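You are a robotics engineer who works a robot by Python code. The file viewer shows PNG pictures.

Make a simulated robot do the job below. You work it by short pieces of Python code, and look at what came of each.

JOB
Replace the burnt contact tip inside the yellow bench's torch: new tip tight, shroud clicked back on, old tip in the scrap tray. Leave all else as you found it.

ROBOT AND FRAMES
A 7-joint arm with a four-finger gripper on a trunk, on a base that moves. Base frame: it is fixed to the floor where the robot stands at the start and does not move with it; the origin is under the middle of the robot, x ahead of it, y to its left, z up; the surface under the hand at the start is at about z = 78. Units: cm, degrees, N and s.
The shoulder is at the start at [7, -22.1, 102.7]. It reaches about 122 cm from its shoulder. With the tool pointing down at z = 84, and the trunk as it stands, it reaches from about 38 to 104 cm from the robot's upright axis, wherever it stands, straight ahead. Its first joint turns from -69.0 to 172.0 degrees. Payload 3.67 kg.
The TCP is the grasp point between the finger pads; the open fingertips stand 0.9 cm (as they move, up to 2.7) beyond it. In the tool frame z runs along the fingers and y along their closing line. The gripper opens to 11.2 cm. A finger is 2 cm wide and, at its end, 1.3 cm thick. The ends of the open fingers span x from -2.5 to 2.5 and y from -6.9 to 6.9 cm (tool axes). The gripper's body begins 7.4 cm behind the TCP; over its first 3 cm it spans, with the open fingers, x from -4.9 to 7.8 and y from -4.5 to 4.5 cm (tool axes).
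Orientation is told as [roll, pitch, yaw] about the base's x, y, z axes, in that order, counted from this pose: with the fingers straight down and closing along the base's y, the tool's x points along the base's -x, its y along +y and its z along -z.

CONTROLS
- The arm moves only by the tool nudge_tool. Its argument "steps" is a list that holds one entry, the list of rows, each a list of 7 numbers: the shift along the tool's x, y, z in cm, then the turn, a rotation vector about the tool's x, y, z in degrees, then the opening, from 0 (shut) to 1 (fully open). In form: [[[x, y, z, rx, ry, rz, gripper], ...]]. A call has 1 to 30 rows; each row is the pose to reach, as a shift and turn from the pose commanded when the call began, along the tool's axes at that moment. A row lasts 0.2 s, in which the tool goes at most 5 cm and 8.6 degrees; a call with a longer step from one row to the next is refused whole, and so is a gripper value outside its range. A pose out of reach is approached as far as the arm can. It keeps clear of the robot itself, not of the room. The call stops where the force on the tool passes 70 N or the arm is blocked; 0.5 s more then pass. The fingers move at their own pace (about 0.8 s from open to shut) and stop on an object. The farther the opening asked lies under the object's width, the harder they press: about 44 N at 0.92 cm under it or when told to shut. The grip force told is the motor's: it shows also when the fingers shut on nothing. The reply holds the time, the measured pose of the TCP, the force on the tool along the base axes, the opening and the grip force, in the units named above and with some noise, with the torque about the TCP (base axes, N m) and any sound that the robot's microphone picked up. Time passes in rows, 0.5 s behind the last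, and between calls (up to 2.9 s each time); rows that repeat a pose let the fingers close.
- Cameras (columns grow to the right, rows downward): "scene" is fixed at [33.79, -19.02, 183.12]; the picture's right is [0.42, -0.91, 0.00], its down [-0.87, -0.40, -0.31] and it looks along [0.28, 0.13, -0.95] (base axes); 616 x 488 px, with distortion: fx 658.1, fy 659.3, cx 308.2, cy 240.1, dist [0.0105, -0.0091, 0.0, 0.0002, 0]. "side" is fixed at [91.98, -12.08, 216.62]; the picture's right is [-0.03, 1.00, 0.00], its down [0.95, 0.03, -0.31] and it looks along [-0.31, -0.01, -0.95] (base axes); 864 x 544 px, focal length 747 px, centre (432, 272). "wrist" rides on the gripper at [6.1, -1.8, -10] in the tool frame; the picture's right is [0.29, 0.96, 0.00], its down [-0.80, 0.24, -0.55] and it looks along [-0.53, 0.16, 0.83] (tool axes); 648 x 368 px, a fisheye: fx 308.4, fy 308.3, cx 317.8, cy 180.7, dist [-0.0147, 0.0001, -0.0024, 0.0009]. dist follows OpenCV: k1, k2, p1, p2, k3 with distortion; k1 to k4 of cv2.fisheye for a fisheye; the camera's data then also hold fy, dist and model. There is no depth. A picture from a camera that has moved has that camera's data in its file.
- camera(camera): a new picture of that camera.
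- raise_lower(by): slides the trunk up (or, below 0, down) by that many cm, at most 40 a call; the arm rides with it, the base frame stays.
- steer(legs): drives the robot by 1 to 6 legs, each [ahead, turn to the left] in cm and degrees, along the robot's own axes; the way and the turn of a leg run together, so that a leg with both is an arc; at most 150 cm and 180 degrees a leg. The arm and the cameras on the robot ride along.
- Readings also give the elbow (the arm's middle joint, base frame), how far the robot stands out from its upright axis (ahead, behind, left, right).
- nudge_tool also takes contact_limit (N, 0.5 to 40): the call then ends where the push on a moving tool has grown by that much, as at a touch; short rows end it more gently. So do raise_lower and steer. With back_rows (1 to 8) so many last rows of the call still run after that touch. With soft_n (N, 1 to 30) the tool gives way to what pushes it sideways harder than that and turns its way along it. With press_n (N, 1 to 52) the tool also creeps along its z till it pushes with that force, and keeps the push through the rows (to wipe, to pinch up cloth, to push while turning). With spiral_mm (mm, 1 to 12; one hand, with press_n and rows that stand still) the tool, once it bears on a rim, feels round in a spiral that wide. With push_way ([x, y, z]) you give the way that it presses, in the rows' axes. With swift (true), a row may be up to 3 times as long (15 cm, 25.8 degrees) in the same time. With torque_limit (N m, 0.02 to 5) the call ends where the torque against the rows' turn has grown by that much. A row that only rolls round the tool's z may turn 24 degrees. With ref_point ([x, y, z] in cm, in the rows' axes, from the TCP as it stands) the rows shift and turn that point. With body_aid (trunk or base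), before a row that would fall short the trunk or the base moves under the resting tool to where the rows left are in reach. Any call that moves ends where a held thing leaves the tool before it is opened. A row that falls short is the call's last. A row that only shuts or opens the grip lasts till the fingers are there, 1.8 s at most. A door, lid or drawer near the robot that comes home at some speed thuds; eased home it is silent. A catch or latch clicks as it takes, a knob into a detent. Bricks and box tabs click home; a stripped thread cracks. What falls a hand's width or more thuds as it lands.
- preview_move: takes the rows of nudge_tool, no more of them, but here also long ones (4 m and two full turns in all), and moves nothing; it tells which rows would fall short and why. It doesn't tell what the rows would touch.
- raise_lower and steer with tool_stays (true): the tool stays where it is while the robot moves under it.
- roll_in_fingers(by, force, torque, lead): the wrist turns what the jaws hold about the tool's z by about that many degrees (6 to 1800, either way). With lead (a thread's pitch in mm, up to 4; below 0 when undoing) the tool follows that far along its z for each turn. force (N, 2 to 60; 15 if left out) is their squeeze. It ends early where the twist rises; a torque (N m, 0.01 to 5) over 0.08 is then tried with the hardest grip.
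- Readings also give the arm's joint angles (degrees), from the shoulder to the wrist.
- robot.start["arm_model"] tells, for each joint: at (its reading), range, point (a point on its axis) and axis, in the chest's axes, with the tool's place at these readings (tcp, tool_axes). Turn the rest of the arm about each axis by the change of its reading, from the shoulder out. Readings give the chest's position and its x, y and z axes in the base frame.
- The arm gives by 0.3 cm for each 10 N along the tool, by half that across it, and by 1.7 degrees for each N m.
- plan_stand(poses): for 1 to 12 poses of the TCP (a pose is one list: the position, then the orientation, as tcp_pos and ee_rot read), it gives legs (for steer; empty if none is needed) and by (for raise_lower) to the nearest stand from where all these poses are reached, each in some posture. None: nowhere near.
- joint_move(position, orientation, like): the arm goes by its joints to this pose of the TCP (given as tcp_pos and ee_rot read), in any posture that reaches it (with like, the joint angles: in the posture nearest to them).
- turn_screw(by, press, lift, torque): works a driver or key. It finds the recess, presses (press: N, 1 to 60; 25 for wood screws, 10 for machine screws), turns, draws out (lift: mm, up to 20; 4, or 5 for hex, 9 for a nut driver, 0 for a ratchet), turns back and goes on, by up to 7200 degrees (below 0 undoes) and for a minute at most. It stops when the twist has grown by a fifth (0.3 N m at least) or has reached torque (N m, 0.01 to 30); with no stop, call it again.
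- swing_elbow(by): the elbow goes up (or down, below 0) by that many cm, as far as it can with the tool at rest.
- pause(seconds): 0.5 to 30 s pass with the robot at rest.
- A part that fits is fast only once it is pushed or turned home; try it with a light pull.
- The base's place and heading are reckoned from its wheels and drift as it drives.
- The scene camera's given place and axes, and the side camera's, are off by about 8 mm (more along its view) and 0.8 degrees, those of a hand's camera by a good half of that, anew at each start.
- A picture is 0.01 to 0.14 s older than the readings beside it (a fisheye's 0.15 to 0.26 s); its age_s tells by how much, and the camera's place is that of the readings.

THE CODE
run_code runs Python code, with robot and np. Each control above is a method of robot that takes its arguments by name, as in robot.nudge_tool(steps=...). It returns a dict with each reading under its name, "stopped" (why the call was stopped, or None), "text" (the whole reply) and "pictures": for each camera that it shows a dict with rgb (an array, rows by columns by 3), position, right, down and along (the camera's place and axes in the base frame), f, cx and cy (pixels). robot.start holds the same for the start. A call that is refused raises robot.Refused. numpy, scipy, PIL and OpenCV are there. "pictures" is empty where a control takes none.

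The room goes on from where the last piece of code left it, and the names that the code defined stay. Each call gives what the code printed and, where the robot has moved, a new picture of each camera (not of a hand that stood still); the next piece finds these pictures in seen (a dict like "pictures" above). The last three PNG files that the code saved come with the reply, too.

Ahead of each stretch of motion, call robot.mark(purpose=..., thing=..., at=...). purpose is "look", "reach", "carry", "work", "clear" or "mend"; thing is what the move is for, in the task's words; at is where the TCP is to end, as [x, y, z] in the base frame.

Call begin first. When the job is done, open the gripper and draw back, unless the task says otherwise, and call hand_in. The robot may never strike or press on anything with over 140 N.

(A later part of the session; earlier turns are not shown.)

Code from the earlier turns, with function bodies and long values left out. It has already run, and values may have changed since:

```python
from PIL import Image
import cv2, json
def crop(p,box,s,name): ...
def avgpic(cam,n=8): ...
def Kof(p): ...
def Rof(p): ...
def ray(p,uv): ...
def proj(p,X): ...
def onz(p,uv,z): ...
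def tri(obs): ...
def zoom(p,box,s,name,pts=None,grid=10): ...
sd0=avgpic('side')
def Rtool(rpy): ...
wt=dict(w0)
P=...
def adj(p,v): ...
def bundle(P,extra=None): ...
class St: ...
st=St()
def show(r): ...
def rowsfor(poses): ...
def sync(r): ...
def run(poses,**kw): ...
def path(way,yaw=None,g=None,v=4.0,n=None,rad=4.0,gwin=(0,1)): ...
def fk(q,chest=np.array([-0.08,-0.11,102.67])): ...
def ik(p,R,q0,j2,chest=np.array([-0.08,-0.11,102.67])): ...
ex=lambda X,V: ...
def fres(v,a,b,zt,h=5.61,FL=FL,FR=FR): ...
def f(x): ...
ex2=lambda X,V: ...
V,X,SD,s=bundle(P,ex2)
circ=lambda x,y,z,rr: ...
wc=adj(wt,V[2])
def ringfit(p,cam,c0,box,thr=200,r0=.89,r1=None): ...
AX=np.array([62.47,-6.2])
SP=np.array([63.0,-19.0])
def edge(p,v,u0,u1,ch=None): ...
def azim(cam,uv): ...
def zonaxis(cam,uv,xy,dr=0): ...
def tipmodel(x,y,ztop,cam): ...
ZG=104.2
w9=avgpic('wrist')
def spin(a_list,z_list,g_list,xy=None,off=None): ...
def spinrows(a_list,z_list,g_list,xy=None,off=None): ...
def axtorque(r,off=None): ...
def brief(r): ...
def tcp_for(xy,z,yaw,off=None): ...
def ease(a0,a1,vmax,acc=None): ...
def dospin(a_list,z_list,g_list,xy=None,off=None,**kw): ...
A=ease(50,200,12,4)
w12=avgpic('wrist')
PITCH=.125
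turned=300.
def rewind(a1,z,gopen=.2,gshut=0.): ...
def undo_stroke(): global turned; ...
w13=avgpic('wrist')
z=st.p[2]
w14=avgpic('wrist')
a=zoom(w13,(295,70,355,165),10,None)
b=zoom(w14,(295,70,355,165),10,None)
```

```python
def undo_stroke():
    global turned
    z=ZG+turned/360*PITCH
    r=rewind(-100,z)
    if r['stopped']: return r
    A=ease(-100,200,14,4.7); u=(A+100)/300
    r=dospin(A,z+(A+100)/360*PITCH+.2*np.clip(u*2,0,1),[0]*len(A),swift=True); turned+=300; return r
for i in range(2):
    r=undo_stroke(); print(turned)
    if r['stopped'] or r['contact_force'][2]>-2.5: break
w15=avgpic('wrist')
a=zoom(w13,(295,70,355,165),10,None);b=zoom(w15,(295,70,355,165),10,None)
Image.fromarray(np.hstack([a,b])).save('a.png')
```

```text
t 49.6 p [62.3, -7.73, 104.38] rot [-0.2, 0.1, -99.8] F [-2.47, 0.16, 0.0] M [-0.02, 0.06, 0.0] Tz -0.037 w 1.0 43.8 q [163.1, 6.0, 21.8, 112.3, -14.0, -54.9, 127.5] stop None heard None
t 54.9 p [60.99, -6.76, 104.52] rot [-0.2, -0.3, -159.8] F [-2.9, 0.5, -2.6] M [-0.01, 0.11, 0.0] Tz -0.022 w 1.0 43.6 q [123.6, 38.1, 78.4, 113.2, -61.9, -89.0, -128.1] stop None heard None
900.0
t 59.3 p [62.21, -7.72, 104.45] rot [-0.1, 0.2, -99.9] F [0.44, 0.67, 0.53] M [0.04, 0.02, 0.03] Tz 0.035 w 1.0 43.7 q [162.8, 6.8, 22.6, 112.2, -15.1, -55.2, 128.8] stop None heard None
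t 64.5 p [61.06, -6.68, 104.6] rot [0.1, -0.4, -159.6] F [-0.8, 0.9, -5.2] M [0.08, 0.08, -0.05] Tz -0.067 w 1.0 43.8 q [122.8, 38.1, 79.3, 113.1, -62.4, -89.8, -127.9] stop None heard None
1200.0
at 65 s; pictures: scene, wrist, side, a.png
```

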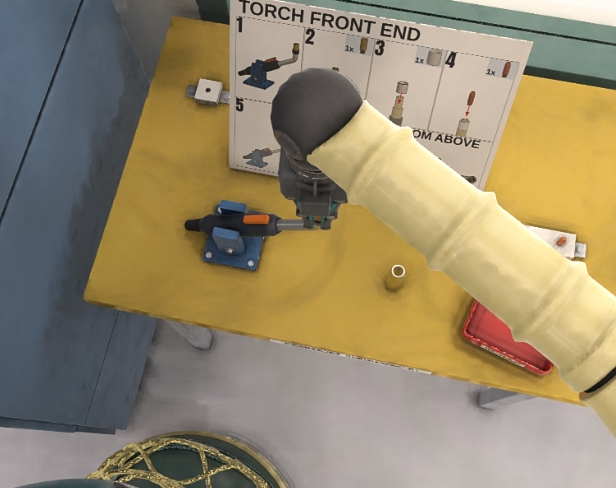

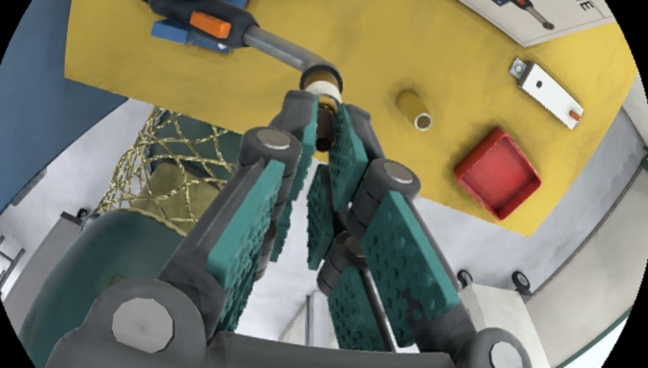

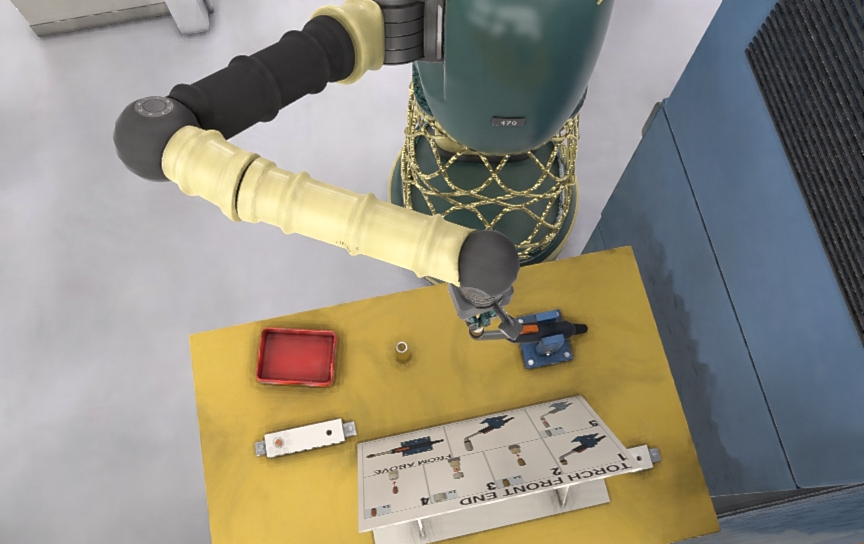

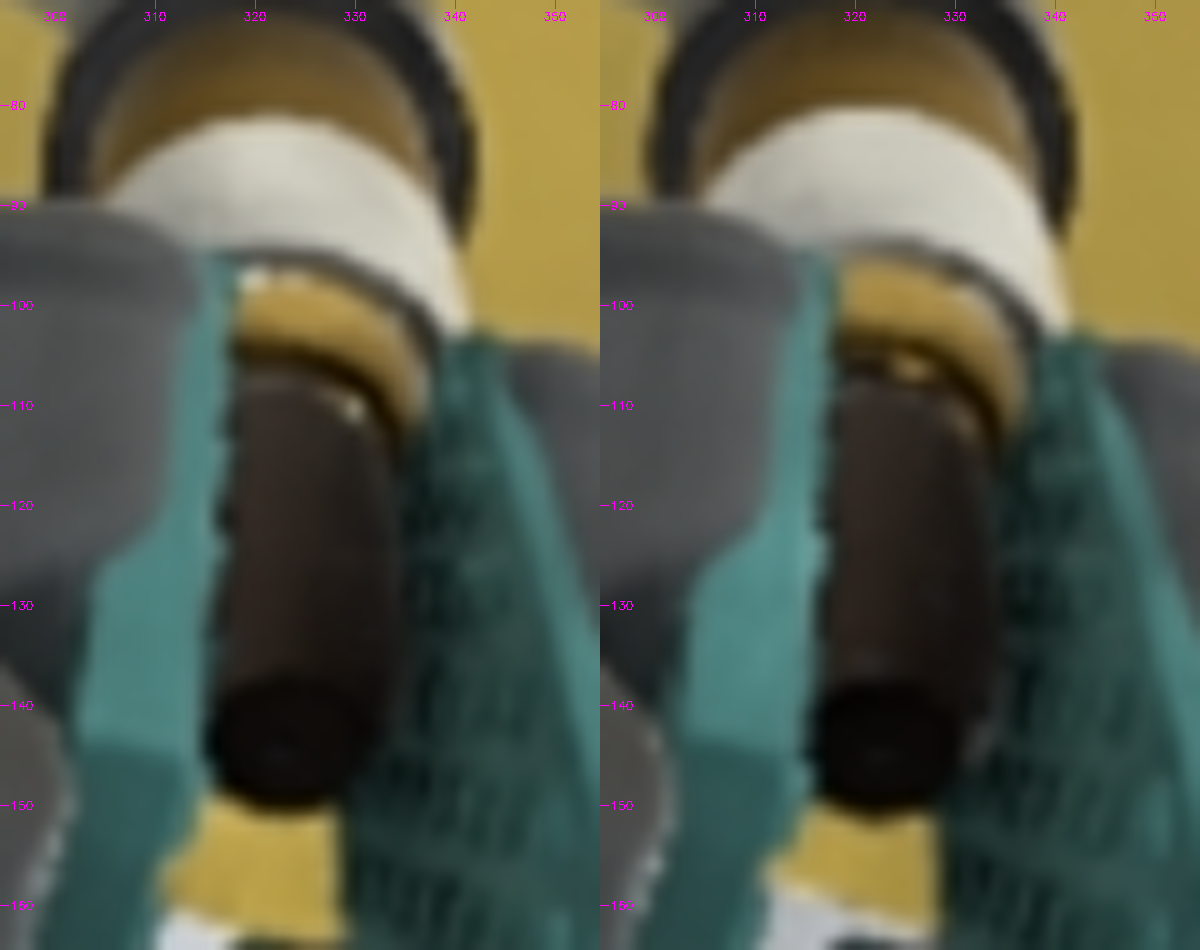

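```python
for i in range(3):
    r=undo_stroke(); print(turned)
    if r['stopped'] or r['contact_force'][2]>-2.8: break
w16=avgpic('wrist')
a=zoom(w15,(295,70,355,165),10,None);b=zoom(w16,(295,70,355,165),10,None)
Image.fromarray(np.hstack([a,b])).save('a.png')
```

```text
t 69.0 p [62.24, -7.65, 104.46] rot [0.0, 0.2, -99.9] F [-1.19, 0.9, 0.14] M [0.02, 0.01, -0.02] Tz -0.04 w 1.0 44.1 q [162.6, 7.6, 23.3, 112.2, -16.4, -55.4, 129.9] stop None heard None
t 74.2 p [61.09, -6.7, 104.89] rot [-0.2, 0.1, -160.0] F [0.7, -0.1, -0.4] M [0.0, 0.01, 0.01] Tz 0.015 w 1.0 44.0 q [122.8, 38.2, 79.7, 113.1, -62.4, -89.7, -127.5] stop None heard None
1500.0
at 74 s; pictures: scene, wrist, side, a.png
```

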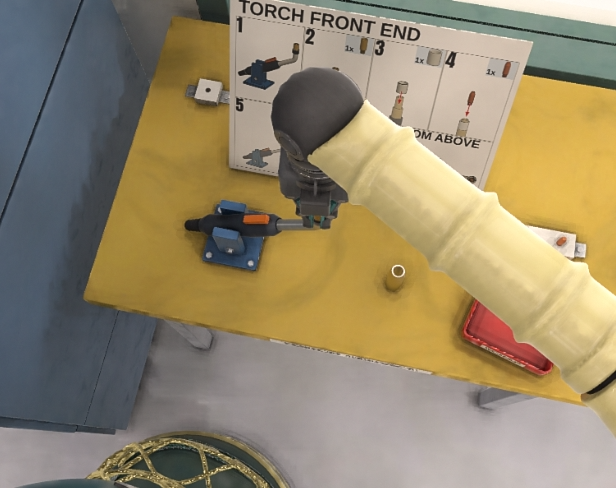

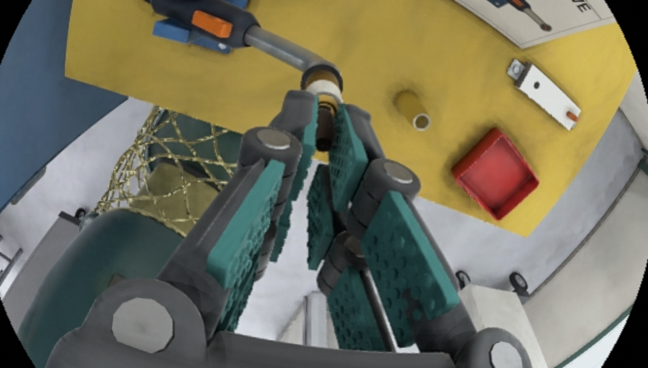

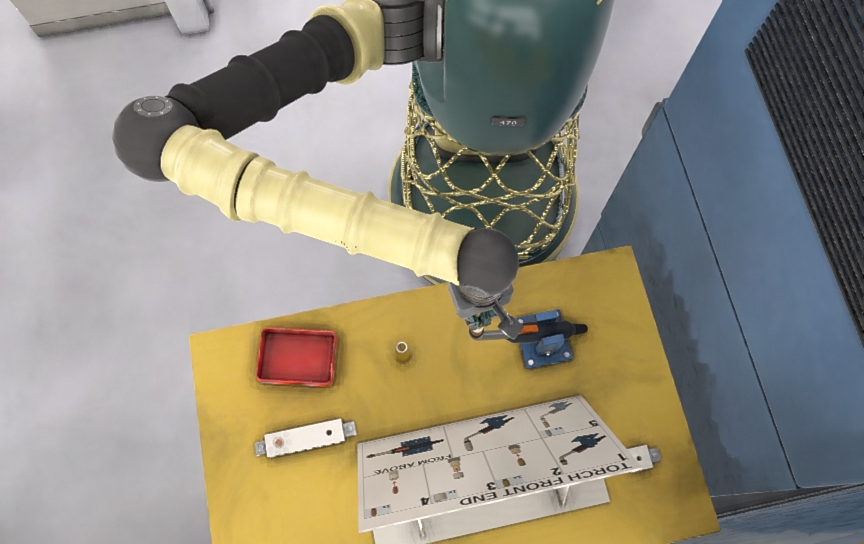

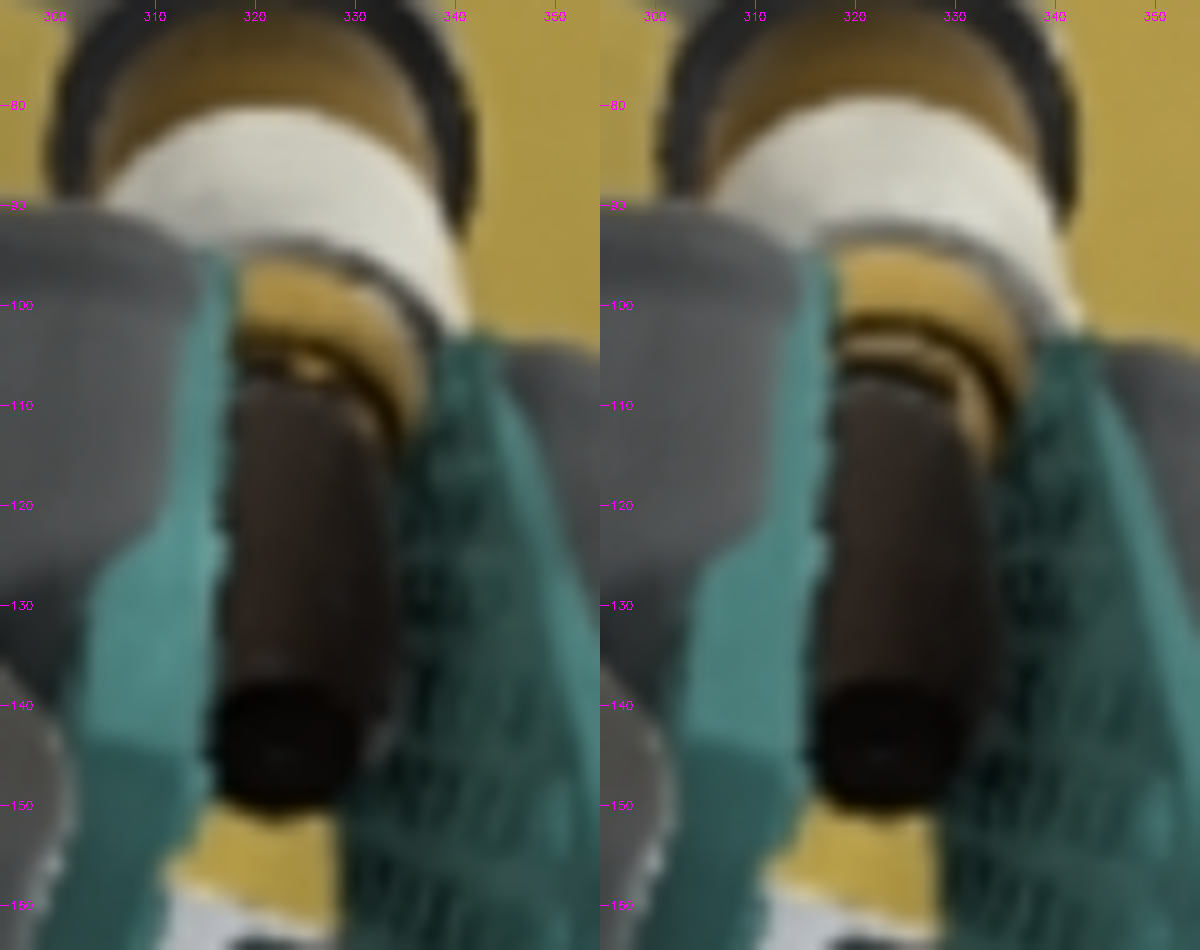

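```python
robot.mark(purpose='carry',thing='burnt contact tip',at=list(map(float,tcp_for(AX,107.4,200))))
z=st.p[2]; zs=[z+.2,z+.5,z+.9,z+1.4,z+1.9,z+2.3,z+2.5]
r=dospin([200]*7,zs,[0]*7,contact_limit=8)
w17=avgpic('wrist'); sc4=avgpic('scene'); sd4=avgpic('side')
zoom(w17,(285,45,365,165),9,'a.png')
zoom(w17,(380,30,610,230),5,'b.png')
```

```text
t 76.1 p [60.95, -6.8, 107.39] rot [-0.2, 0.1, -160.1] F [-0.5, 0.3, 0.4] M [0.03, 0.01, -0.02] Tz -0.027 w 1.0 44.0 q [124.0, 38.0, 80.8, 111.6, -60.8, -91.6, -128.0] stop None heard None
at 76 s; pictures: scene, wrist, side, a.png, b.png
```

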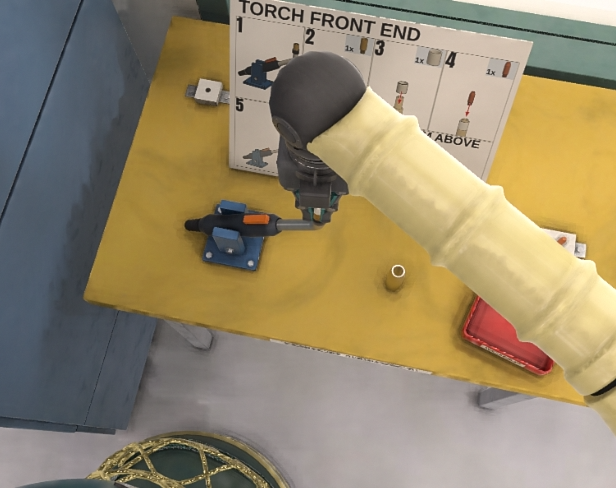

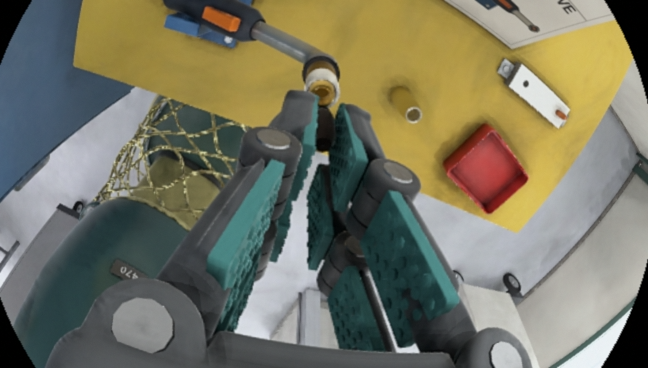

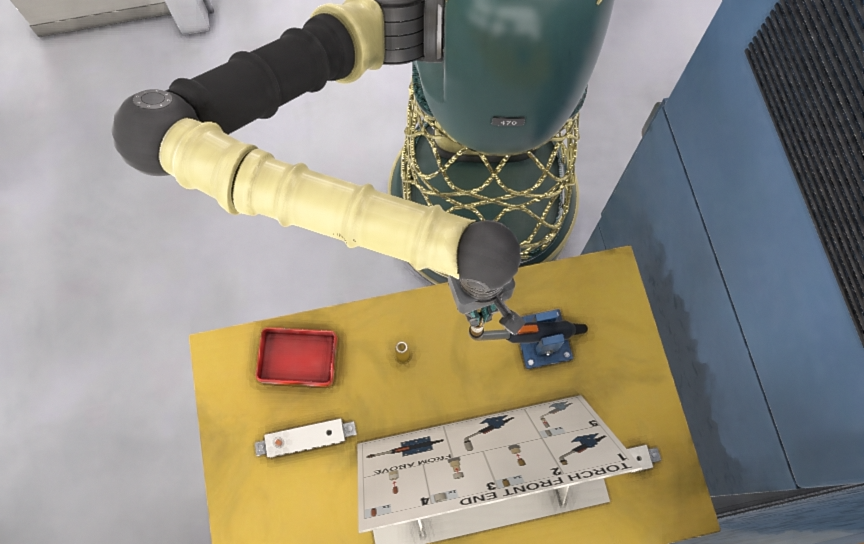

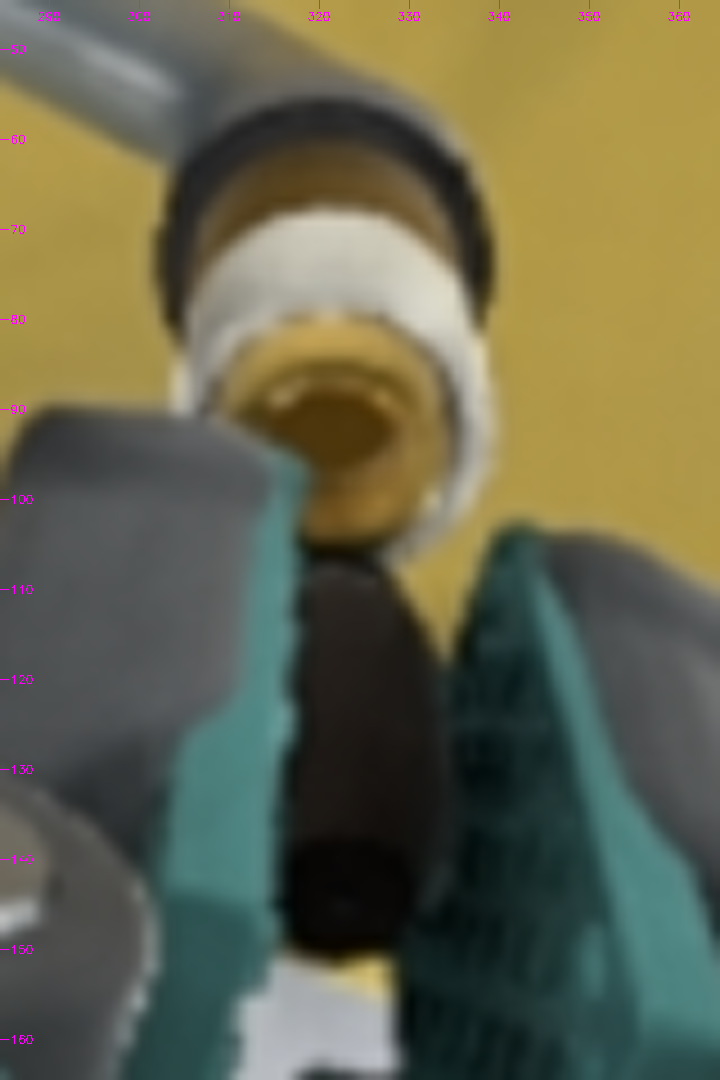

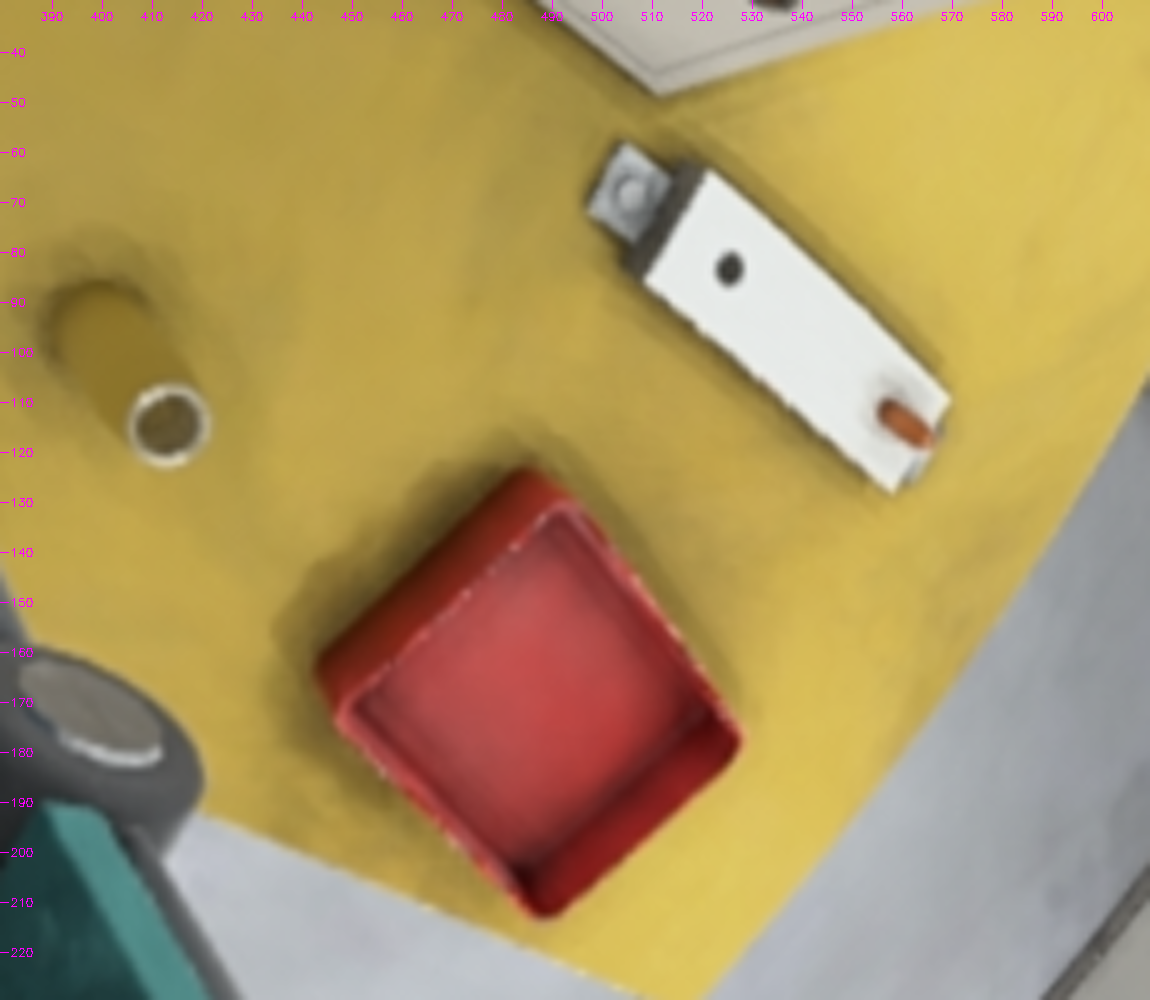

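```python
def camat(p,yaw):
    Rm=Rtool([0,0,yaw]); q=dict(wt); q['position']=np.array(p)+Rm@wt['position']; q['right'],q['down'],q['along']=Rof(wt)@Rm.T; return q
c17=camat(st.p,200); c5=camat([*SP,83.1],0); c2=camat([62.6,-6.1,101.8],0)
P['t1']=[(c17,(493,129.5)),(sd0,(330,384.5))];P['t2']=[(c17,(446.5,172)),(sd0,(335,332))];P['t3']=[(c17,(488,213.5)),(sd0,(262.5,328.5))];P['t4']=[(c17,(528,177.5)),(sd0,(257,379.5))]
P['hole']+=[(c17,(525.5,83.3)),(c5,(108,265.2)),(c2,(100,131.7))]
P['c1']+=[(c17,(521,63.3)),(c2,(116.6,145))]; P['c2']+=[(c17,(508.2,85.5)),(c5,(124,252.2)),(c2,(110.5,118))]
P['c3']+=[(c17,(569.6,109.8))]; P['c4']+=[(c17,(558,128)),(c5,(18.6,229)),(c2,(46,121.5))]
P['tip']+=[(c5,(29.6,266.6)),(c2,(50,140.2)),(c17,(565,117))]; P['tipbase']+=[(c5,(40,249.2)),(c2,(58.7,133)),(c17,(557.5,112))]
P['cardR']+=[(c17,(511.5,48.8))]
V3,X3,SD3,s=bundle(P,ex2); print(V3[2].round(2),V[2].round(2),s.cost)
for k in ['shroud','tip','tipbase','hole','c1','c2','c3','c4','t1','t2','t3','t4','cardR','scrL']: print(k,X3[k].round(2),SD3[k].round(2))
TR=np.mean([X3[k] for k in('t1','t2','t3','t4')],0); print(TR)
```

```text
[ 0.19 -0.38  0.44  0.54 -0.15  0.06] [ 0.22 -0.35  0.45  0.41 -0.01  0.  ] 55.509791419573105
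shroud [ 62.57  -6.1  103.91] [0.05 0.04 0.11]
tip [ 79.77 -40.66  82.05] [0.08 0.1  0.13]
tipbase [ 79.76 -40.76  79.92] [0.08 0.08 0.09]
hole [ 77.73 -31.95  79.74] [0.07 0.07 0.11]
c1 [ 79.1  -29.09  79.6 ] [0.07 0.07 0.14]
c2 [ 75.21 -29.95  79.69] [0.07 0.07 0.11]
c3 [ 82.24 -42.78  79.75] [0.1  0.1  0.19]
c4 [ 78.38 -43.6   79.75] [0.08 0.08 0.11]
t1 [ 69.   -32.05  81.36] [0.14 0.16 0.31]
t2 [ 59.56 -31.64  81.32] [0.09 0.16 0.27]
t3 [ 59.04 -45.3   81.02] [0.11 0.18 0.25]
t4 [ 68.59 -45.47  81.06] [0.1  0.17 0.23]
cardR [ 79.54 -26.92  78.61] [0.08 0.07 0.17]
scrL [ 76.95 -28.4   78.4 ] [0.1  0.08 0.23]
[ 64.04722324 -38.61313236  81.19008444]
at 76 s; pictures: none, as the robot has not moved
```

```python
YP=140.
tg=np.array([63.6,-38.2,82.2])
robot.mark(purpose='carry',thing='burnt contact tip',at=list(map(float,tg)))
q=path([(62,-18,107.6),(63.6,-38.2,97),tg],yaw=YP,v=4.4,rad=9)
pv=robot.preview_move(steps=[rowsfor(q)])['text']; print(len(q),pv)
if 'every row' in pv:
    r=run(q); st.yaw=YP; brief(r)
```

```text
17 every row is in reach
t 79.8 p [63.51, -38.27, 82.17] rot [-0.1, -0.1, 140.0] F [0.2, 0.2, 0.1] M [0.03, 0.0, -0.02] Tz -0.024 w 1.0 43.9 q [115.8, 68.7, 61.6, 116.6, -83.6, -82.2, -94.8] stop None heard None
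at 80 s; pictures: scene, wrist, side
```

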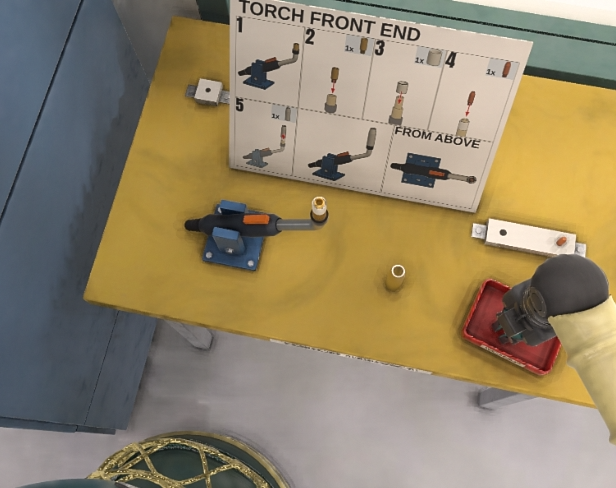

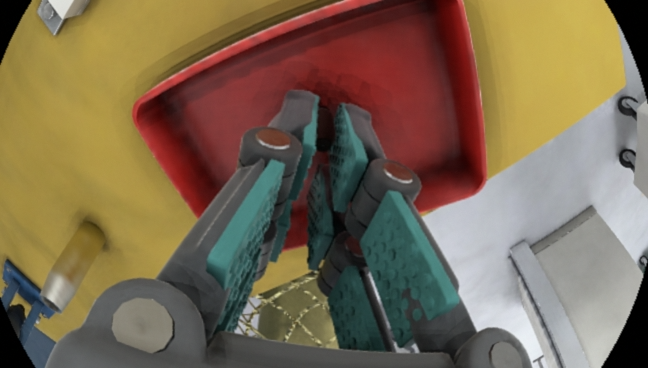

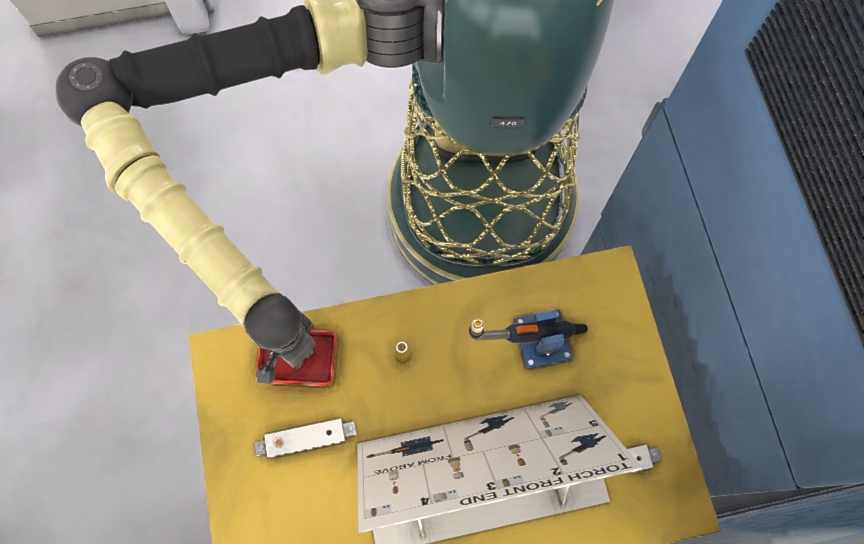

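```python
NT=np.array([79.78,-40.72])
robot.mark(purpose='clear',thing='burnt contact tip',at=[63.6,-38.2,82.2])
r=run([(st.p,st.R,.24),(st.p,st.R,.24)]); brief(r)
tg=tcp_for(NT,85.8,YP)
robot.mark(purpose='reach',thing='new contact tip',at=list(map(float,tg)))
q=path([(63.6,-38.2,88.5),(tg[0]-2,tg[1],88),tg],v=3.6,rad=3)
pv=robot.preview_move(steps=[rowsfor(q)])['text']; print(len(q),pv)
if 'every row' in pv:
    r=run(q); brief(r)
w18=avgpic('wrist')
zoom(w18,(260,50,400,170),8,'a.png',pts=tipmodel(1.5,0,3.7,wc))
```

```text
t 80.6 p [63.49, -38.24, 82.14] rot [-0.1, -0.1, 140.0] F [-0.11, -0.11, 0.07] M [0.0, 0.06, -0.02] Tz -0.018 w 2.63 0.2 q [115.8, 68.7, 61.6, 116.6, -83.6, -82.2, -94.8] stop None heard None
9 every row is in reach
t 82.8 p [78.52, -39.81, 85.68] rot [-0.1, -0.2, 140.0] F [-0.3, -0.6, -0.1] M [0.04, -0.02, -0.02] Tz -0.01 w 2.63 0.0 q [112.4, 56.0, 64.5, 93.4, -77.8, -82.8, -106.1] stop None heard None
at 83 s; pictures: scene, wrist, side, a.png
```

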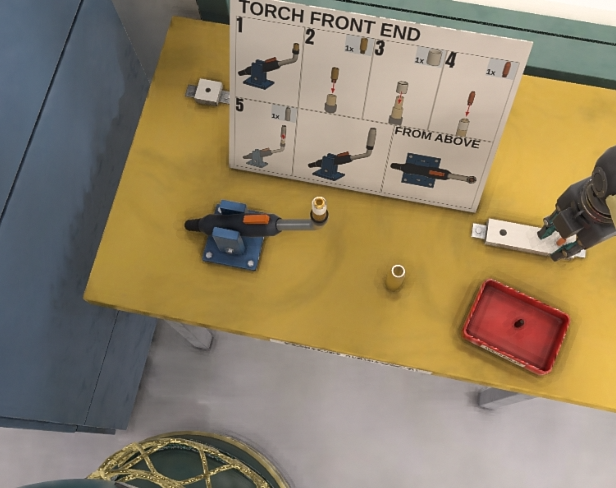

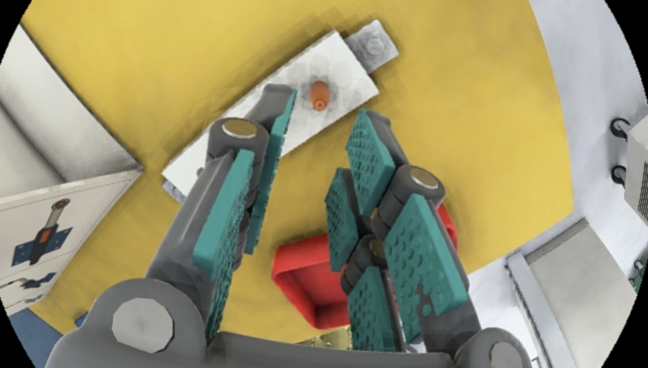

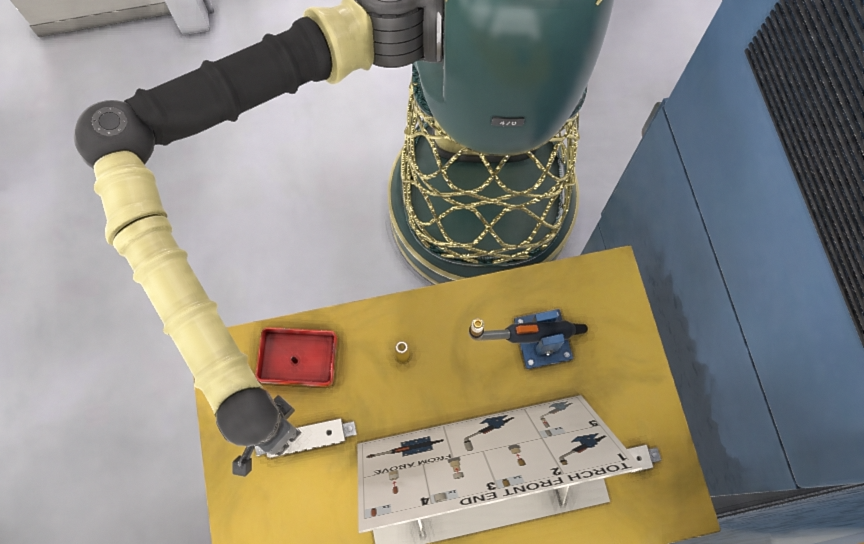

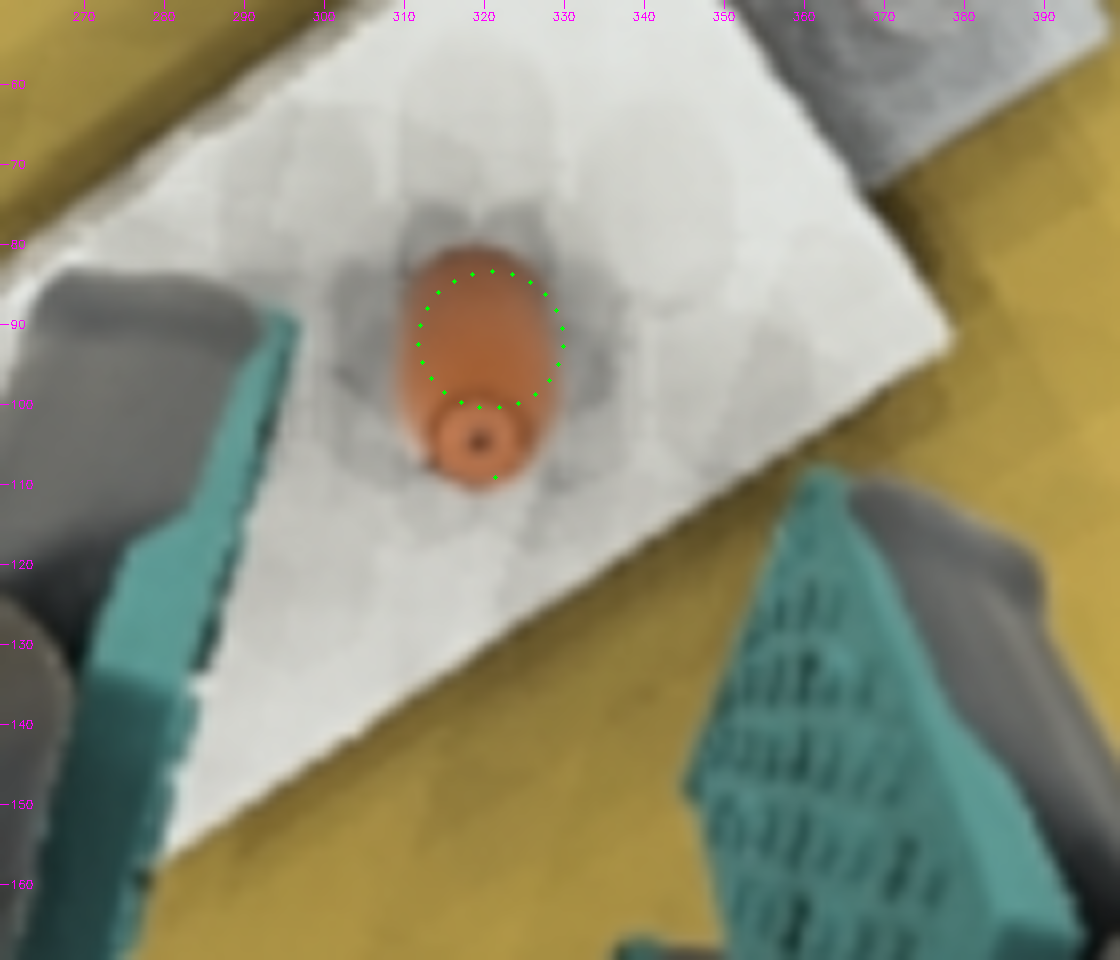

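```python
c18=camat(st.p,YP)
P['tip'].append((c18,(319.4,104.5))); P['c3'].append((c18,(335.5,30.5))); P['c4'].append((c18,(378.8,92.3))); P['c1'].append((c18,(162,173)))
V3,X3,SD3,s=bundle(P,ex2); print(V3[2].round(2),s.cost)
for k in ['tip','tipbase','hole','c1','c2','c3','c4']: print(k,X3[k].round(2),SD3[k].round(2))
for z in (3.5,3.7,3.9): print(onz(wc,(319.4,104.5),z).round(2))
print('old tip held, top',[onz(wc,(323.2,144.3),z).round(2) for z in(.2,.4,.6)])
print('hole w17',[onz(wc,(321.6,95.5),z).round(2) for z in(6.0,6.2,6.4)])
print(onz(wc,(378.8,92.3),6.05),onz(wc,(335.5,30.5),6.05),onz(wc,(162,173),6.05))
a=zoom(w18,(140,10,420,200),4,'a.png',grid=20)
zoom(seen['scene'],(490,295,550,350),10,'b.png')
```

```text
[ 0.17 -0.4   0.45  0.61 -0.25  0.2 ] 67.3146829235076
tip [ 79.96 -40.69  81.92] [0.04 0.03 0.08]
tipbase [ 79.86 -40.72  79.91] [0.07 0.07 0.09]
hole [ 77.82 -31.92  79.72] [0.07 0.06 0.1 ]
c1 [ 79.24 -29.06  79.49] [0.04 0.04 0.06]
c2 [ 75.29 -29.92  79.67] [0.07 0.06 0.1 ]
c3 [ 82.54 -42.69  79.52] [0.04 0.04 0.13]
c4 [ 78.62 -43.59  79.61] [0.04 0.04 0.08]
[ 1.76 -0.18  3.5 ]
[ 1.69 -0.16  3.7 ]
[ 1.62 -0.14  3.9 ]
old tip held, top [array([1.51, 0.02, 0.2 ]), array([1.41, 0.05, 0.4 ]), array([1.32, 0.08, 0.6 ])]
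hole w17 [array([1.42, 0.06, 6.  ]), array([1.36, 0.08, 6.2 ]), array([1.29, 0.1 , 6.4 ])]
[2.5017527  2.87968618 6.05      ] [ 4.9080143  -0.29361835  6.05      ] [-6.13318911 -8.51540609  6.05      ]
at 83 s; pictures: a.png, b.png
```

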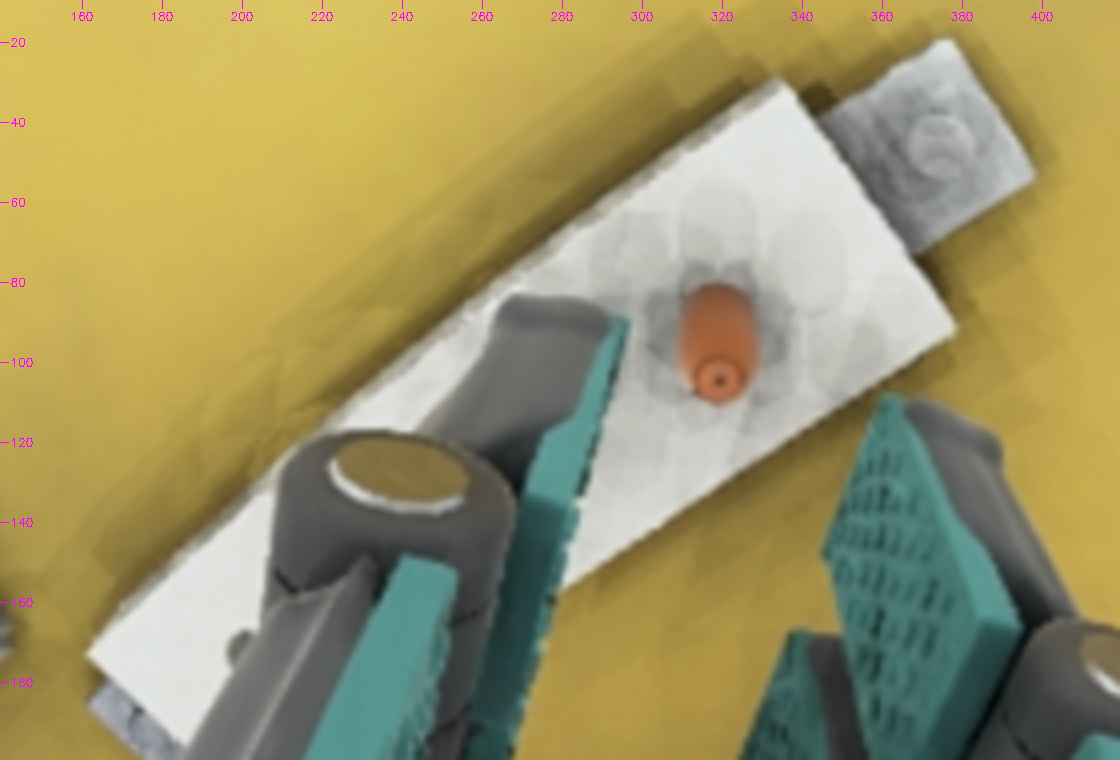

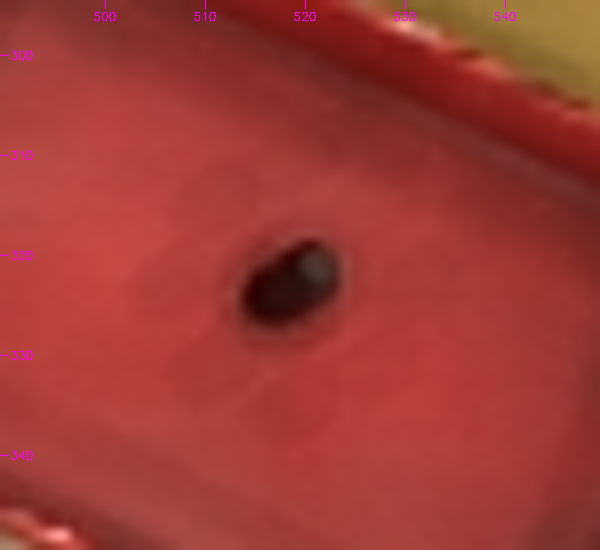

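```python
NT=NT+(st.R@np.array([.23,-.19,0]))[:2]; print(NT)
tg=tcp_for(NT,82.72,YP)
robot.mark(purpose='reach',thing='new contact tip',at=list(map(float,tg)))
q=path([tg],v=1.3); q=[(p,R_,.19) for p,R_,g in q]
r=run(q,contact_limit=6); brief(r)
w19=avgpic('wrist')
zoom(w19,(260,60,400,190),8,'a.png',pts=tipmodel(1.44,.04,.7,wc))
```

```text
[ 80.07831987 -40.72229271]
t 84.6 p [78.9, -39.81, 82.66] rot [-0.1, -0.2, 140.0] F [0.0, 1.0, -0.7] M [-0.01, -0.02, 0.04] Tz 0.029 w 2.17 0.2 q [110.0, 55.8, 64.3, 93.2, -79.1, -80.6, -106.1] stop None heard None
at 85 s; pictures: scene, wrist, side, a.png
```

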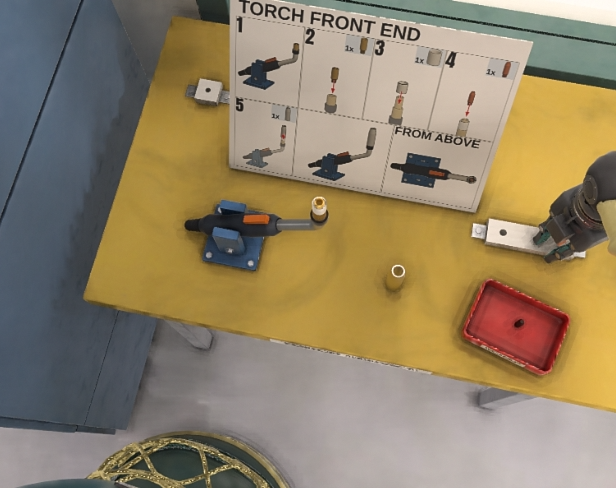

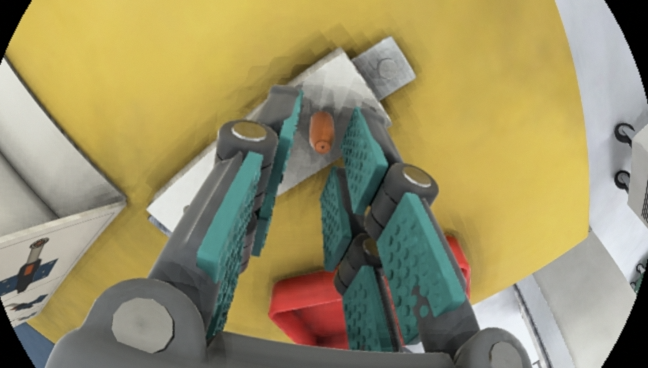

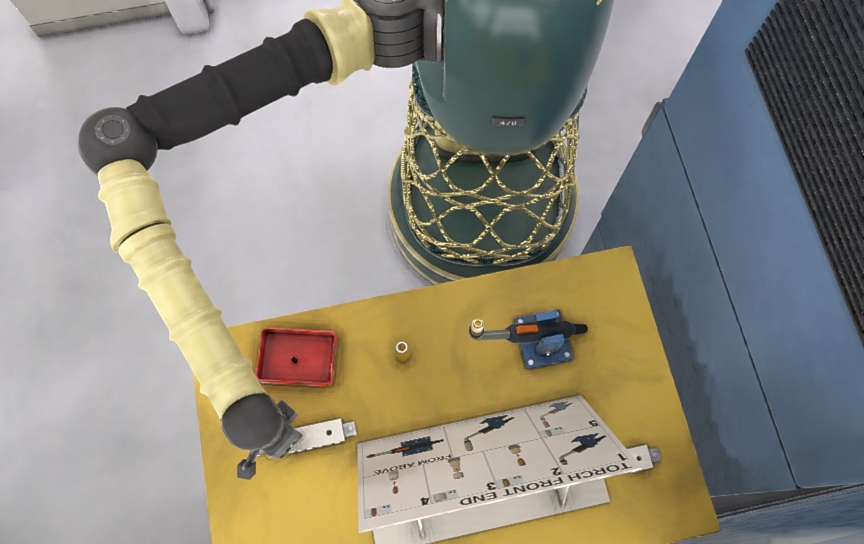

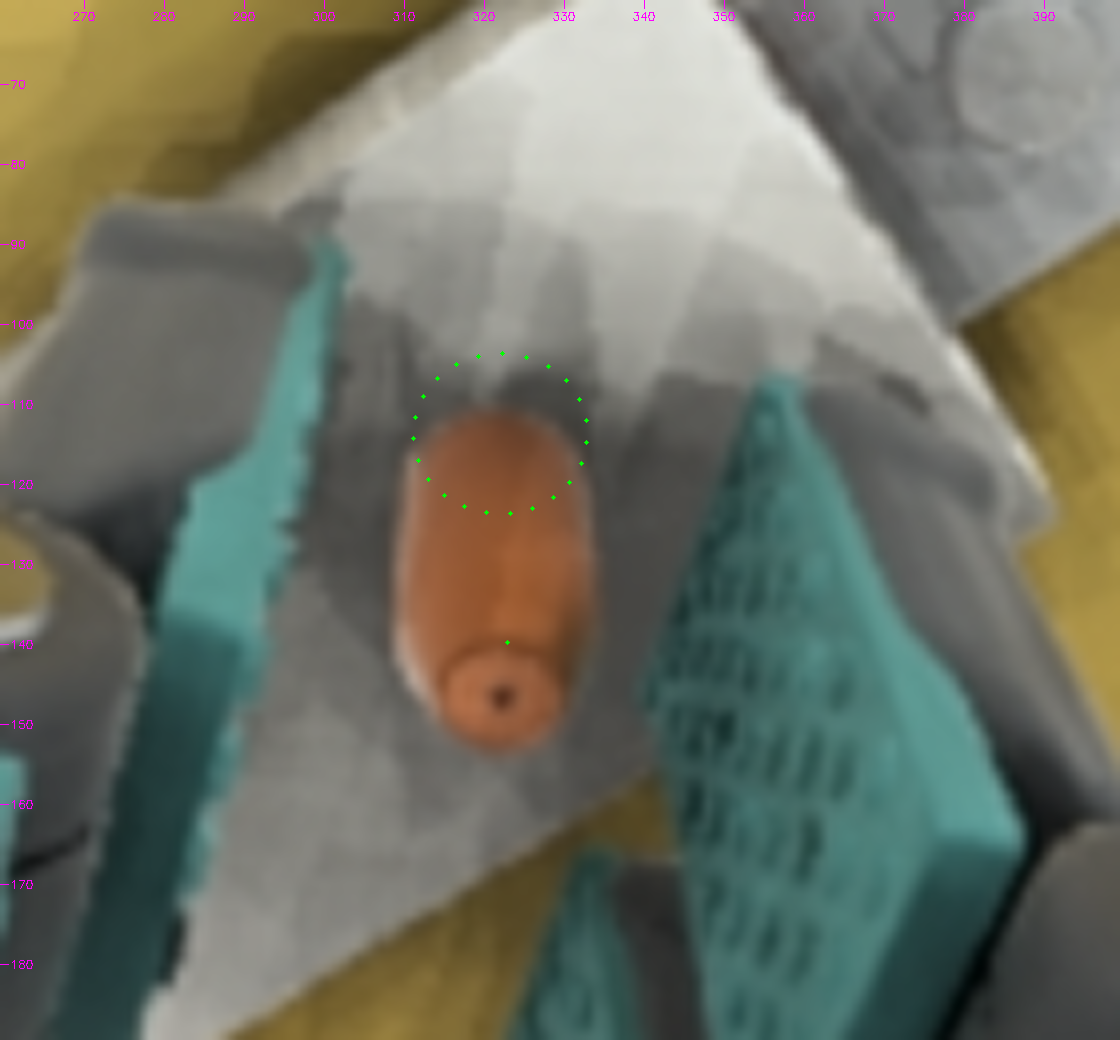

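```python
def subcorner(p,uv,w=4):
    g=cv2.cvtColor(p['rgb'],cv2.COLOR_RGB2GRAY) if False else p['rgb'][:,:,2].copy()
    return cv2.cornerSubPix(g,np.array([[uv]],np.float32),(w,w),(-1,-1),(3,50,.01))[0,0]
ca=[subcorner(w18,u) for u in[(334.5,28.5),(378.8,92.3),(162,173)]]; cb=[subcorner(w19,u) for u in[(342,47),(391.5,124),(148,208)]]
print(ca,cb)
for z0,cs,tp in((6.05,ca,(319.4,104.5)),(2.97,cb,(322.2,146.5))):
    Q=np.array([onz(wc,u,z0) for u in cs]); print(Q.round(2).tolist(),np.linalg.norm(Q[0]-Q[1]).round(3),np.linalg.norm(Q[0]-Q[2]).round(3),np.linalg.norm(Q[1]-Q[2]).round(3))
    e1=(Q[2]-Q[0])/np.linalg.norm(Q[2]-Q[0]); e2=np.array([e1[1],-e1[0],0])
    for h in(2.0,2.2,2.4,2.6): 
        t=onz(wc,tp,z0-h); print(h,t.round(2),'on block',round((t-Q[0])@e1,2),round((t-Q[0])@e2,2))
zoom(w19,(130,30,430,230),4,'a.png',pts=cb,grid=20)
```

```text
[array([336.82474,  30.71256], dtype=float32), array([378.96848,  92.18889], dtype=float32), array([161.0015 , 173.18227], dtype=float32)] [array([339.53094,  46.46642], dtype=float32), array([392.21628 , 124.169014], dtype=float32), array([145.60027, 209.06473], dtype=float32)]
[[4.92, -0.23, 6.05], [2.51, 2.89, 6.05], [-6.17, -8.59, 6.05]] 3.936 13.887 14.39
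2.0 [ 1.57 -0.12  4.05] on block 2.6 2.1
2.2 [ 1.64 -0.14  3.85] on block 2.56 2.04
2.4 [ 1.71 -0.16  3.65] on block 2.52 1.98
2.6 [ 1.78 -0.18  3.45] on block 2.48 1.93
[[4.58, -0.2, 2.97], [2.05, 3.12, 2.97], [-6.64, -8.32, 2.97]] 4.177 13.853 14.359
2.0 [1.03 0.14 0.97] on block 2.68 2.35
2.2 [1.13 0.1  0.77] on block 2.62 2.27
2.4 [1.23 0.07 0.57] on block 2.56 2.18
2.6 [1.33 0.04 0.37] on block 2.5 2.1
at 85 s; pictures: a.png
```

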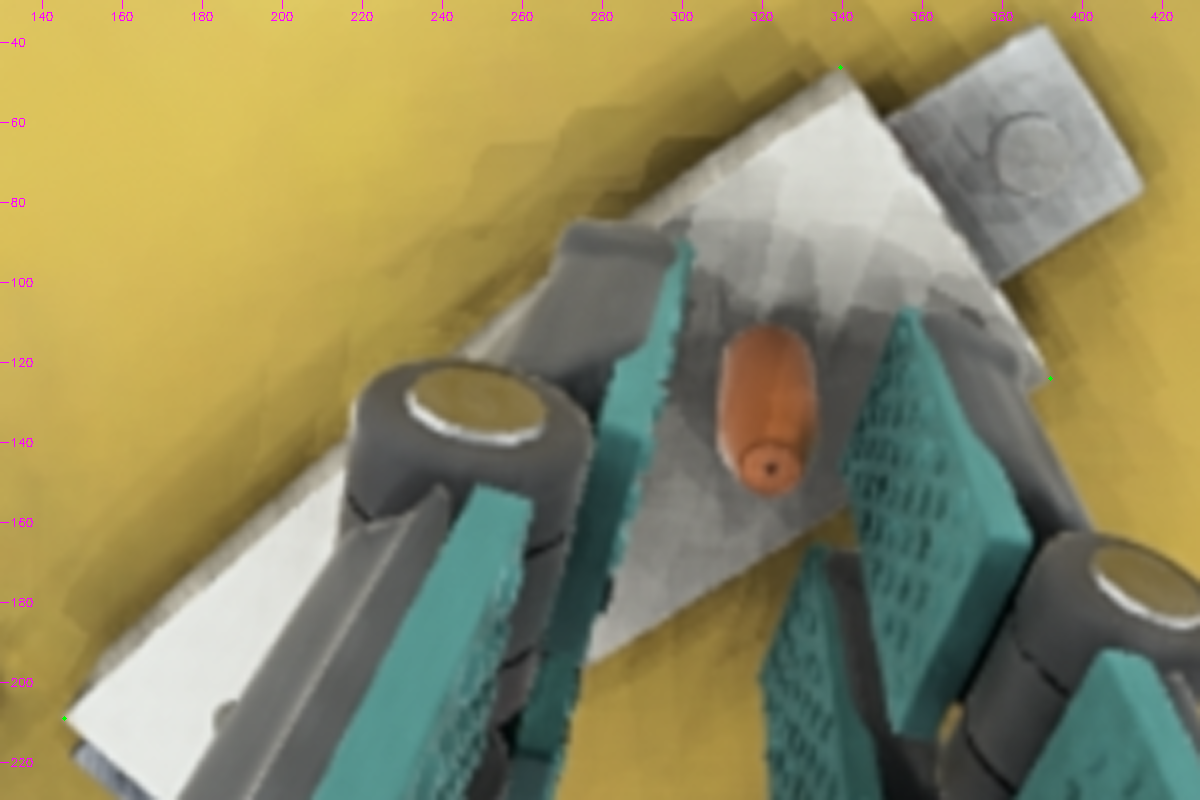

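```python
r=run([(st.p,st.R,.1),(st.p,st.R,0),(st.p,st.R,0)]); brief(r)
w20=avgpic('wrist')
robot.mark(purpose='carry',thing='new contact tip',at=list(map(float,st.p+[0,0,3])))
p0=st.p.copy()
r=run([(p0+[0,0,z],st.R,0) for z in(.2,.5,.9,1.4,1.9,2.4,2.8,3.0)],contact_limit=10); brief(r)
w21=avgpic('wrist')
Image.fromarray(np.hstack([zoom(w,(295,70,355,165),7,None) for w in (w17,w20,w21)])).save('a.png')
```

```text
t 85.7 p [78.89, -39.82, 82.68] rot [0.0, 0.0, 140.0] F [-0.15, -0.15, 0.05] M [-0.02, -0.03, 0.0] Tz 0.003 w 0.98 43.6 q [110.1, 55.8, 64.2, 93.3, -79.3, -80.6, -105.9] stop None heard None
t 87.8 p [78.95, -39.8, 85.64] rot [0.0, 0.0, 140.0] F [0.3, 0.2, 0.7] M [-0.02, 0.01, -0.01] Tz -0.015 w 0.98 43.5 q [112.4, 55.6, 64.2, 92.9, -77.9, -82.5, -106.3] stop None heard None
at 88 s; pictures: scene, wrist, side, a.png
```

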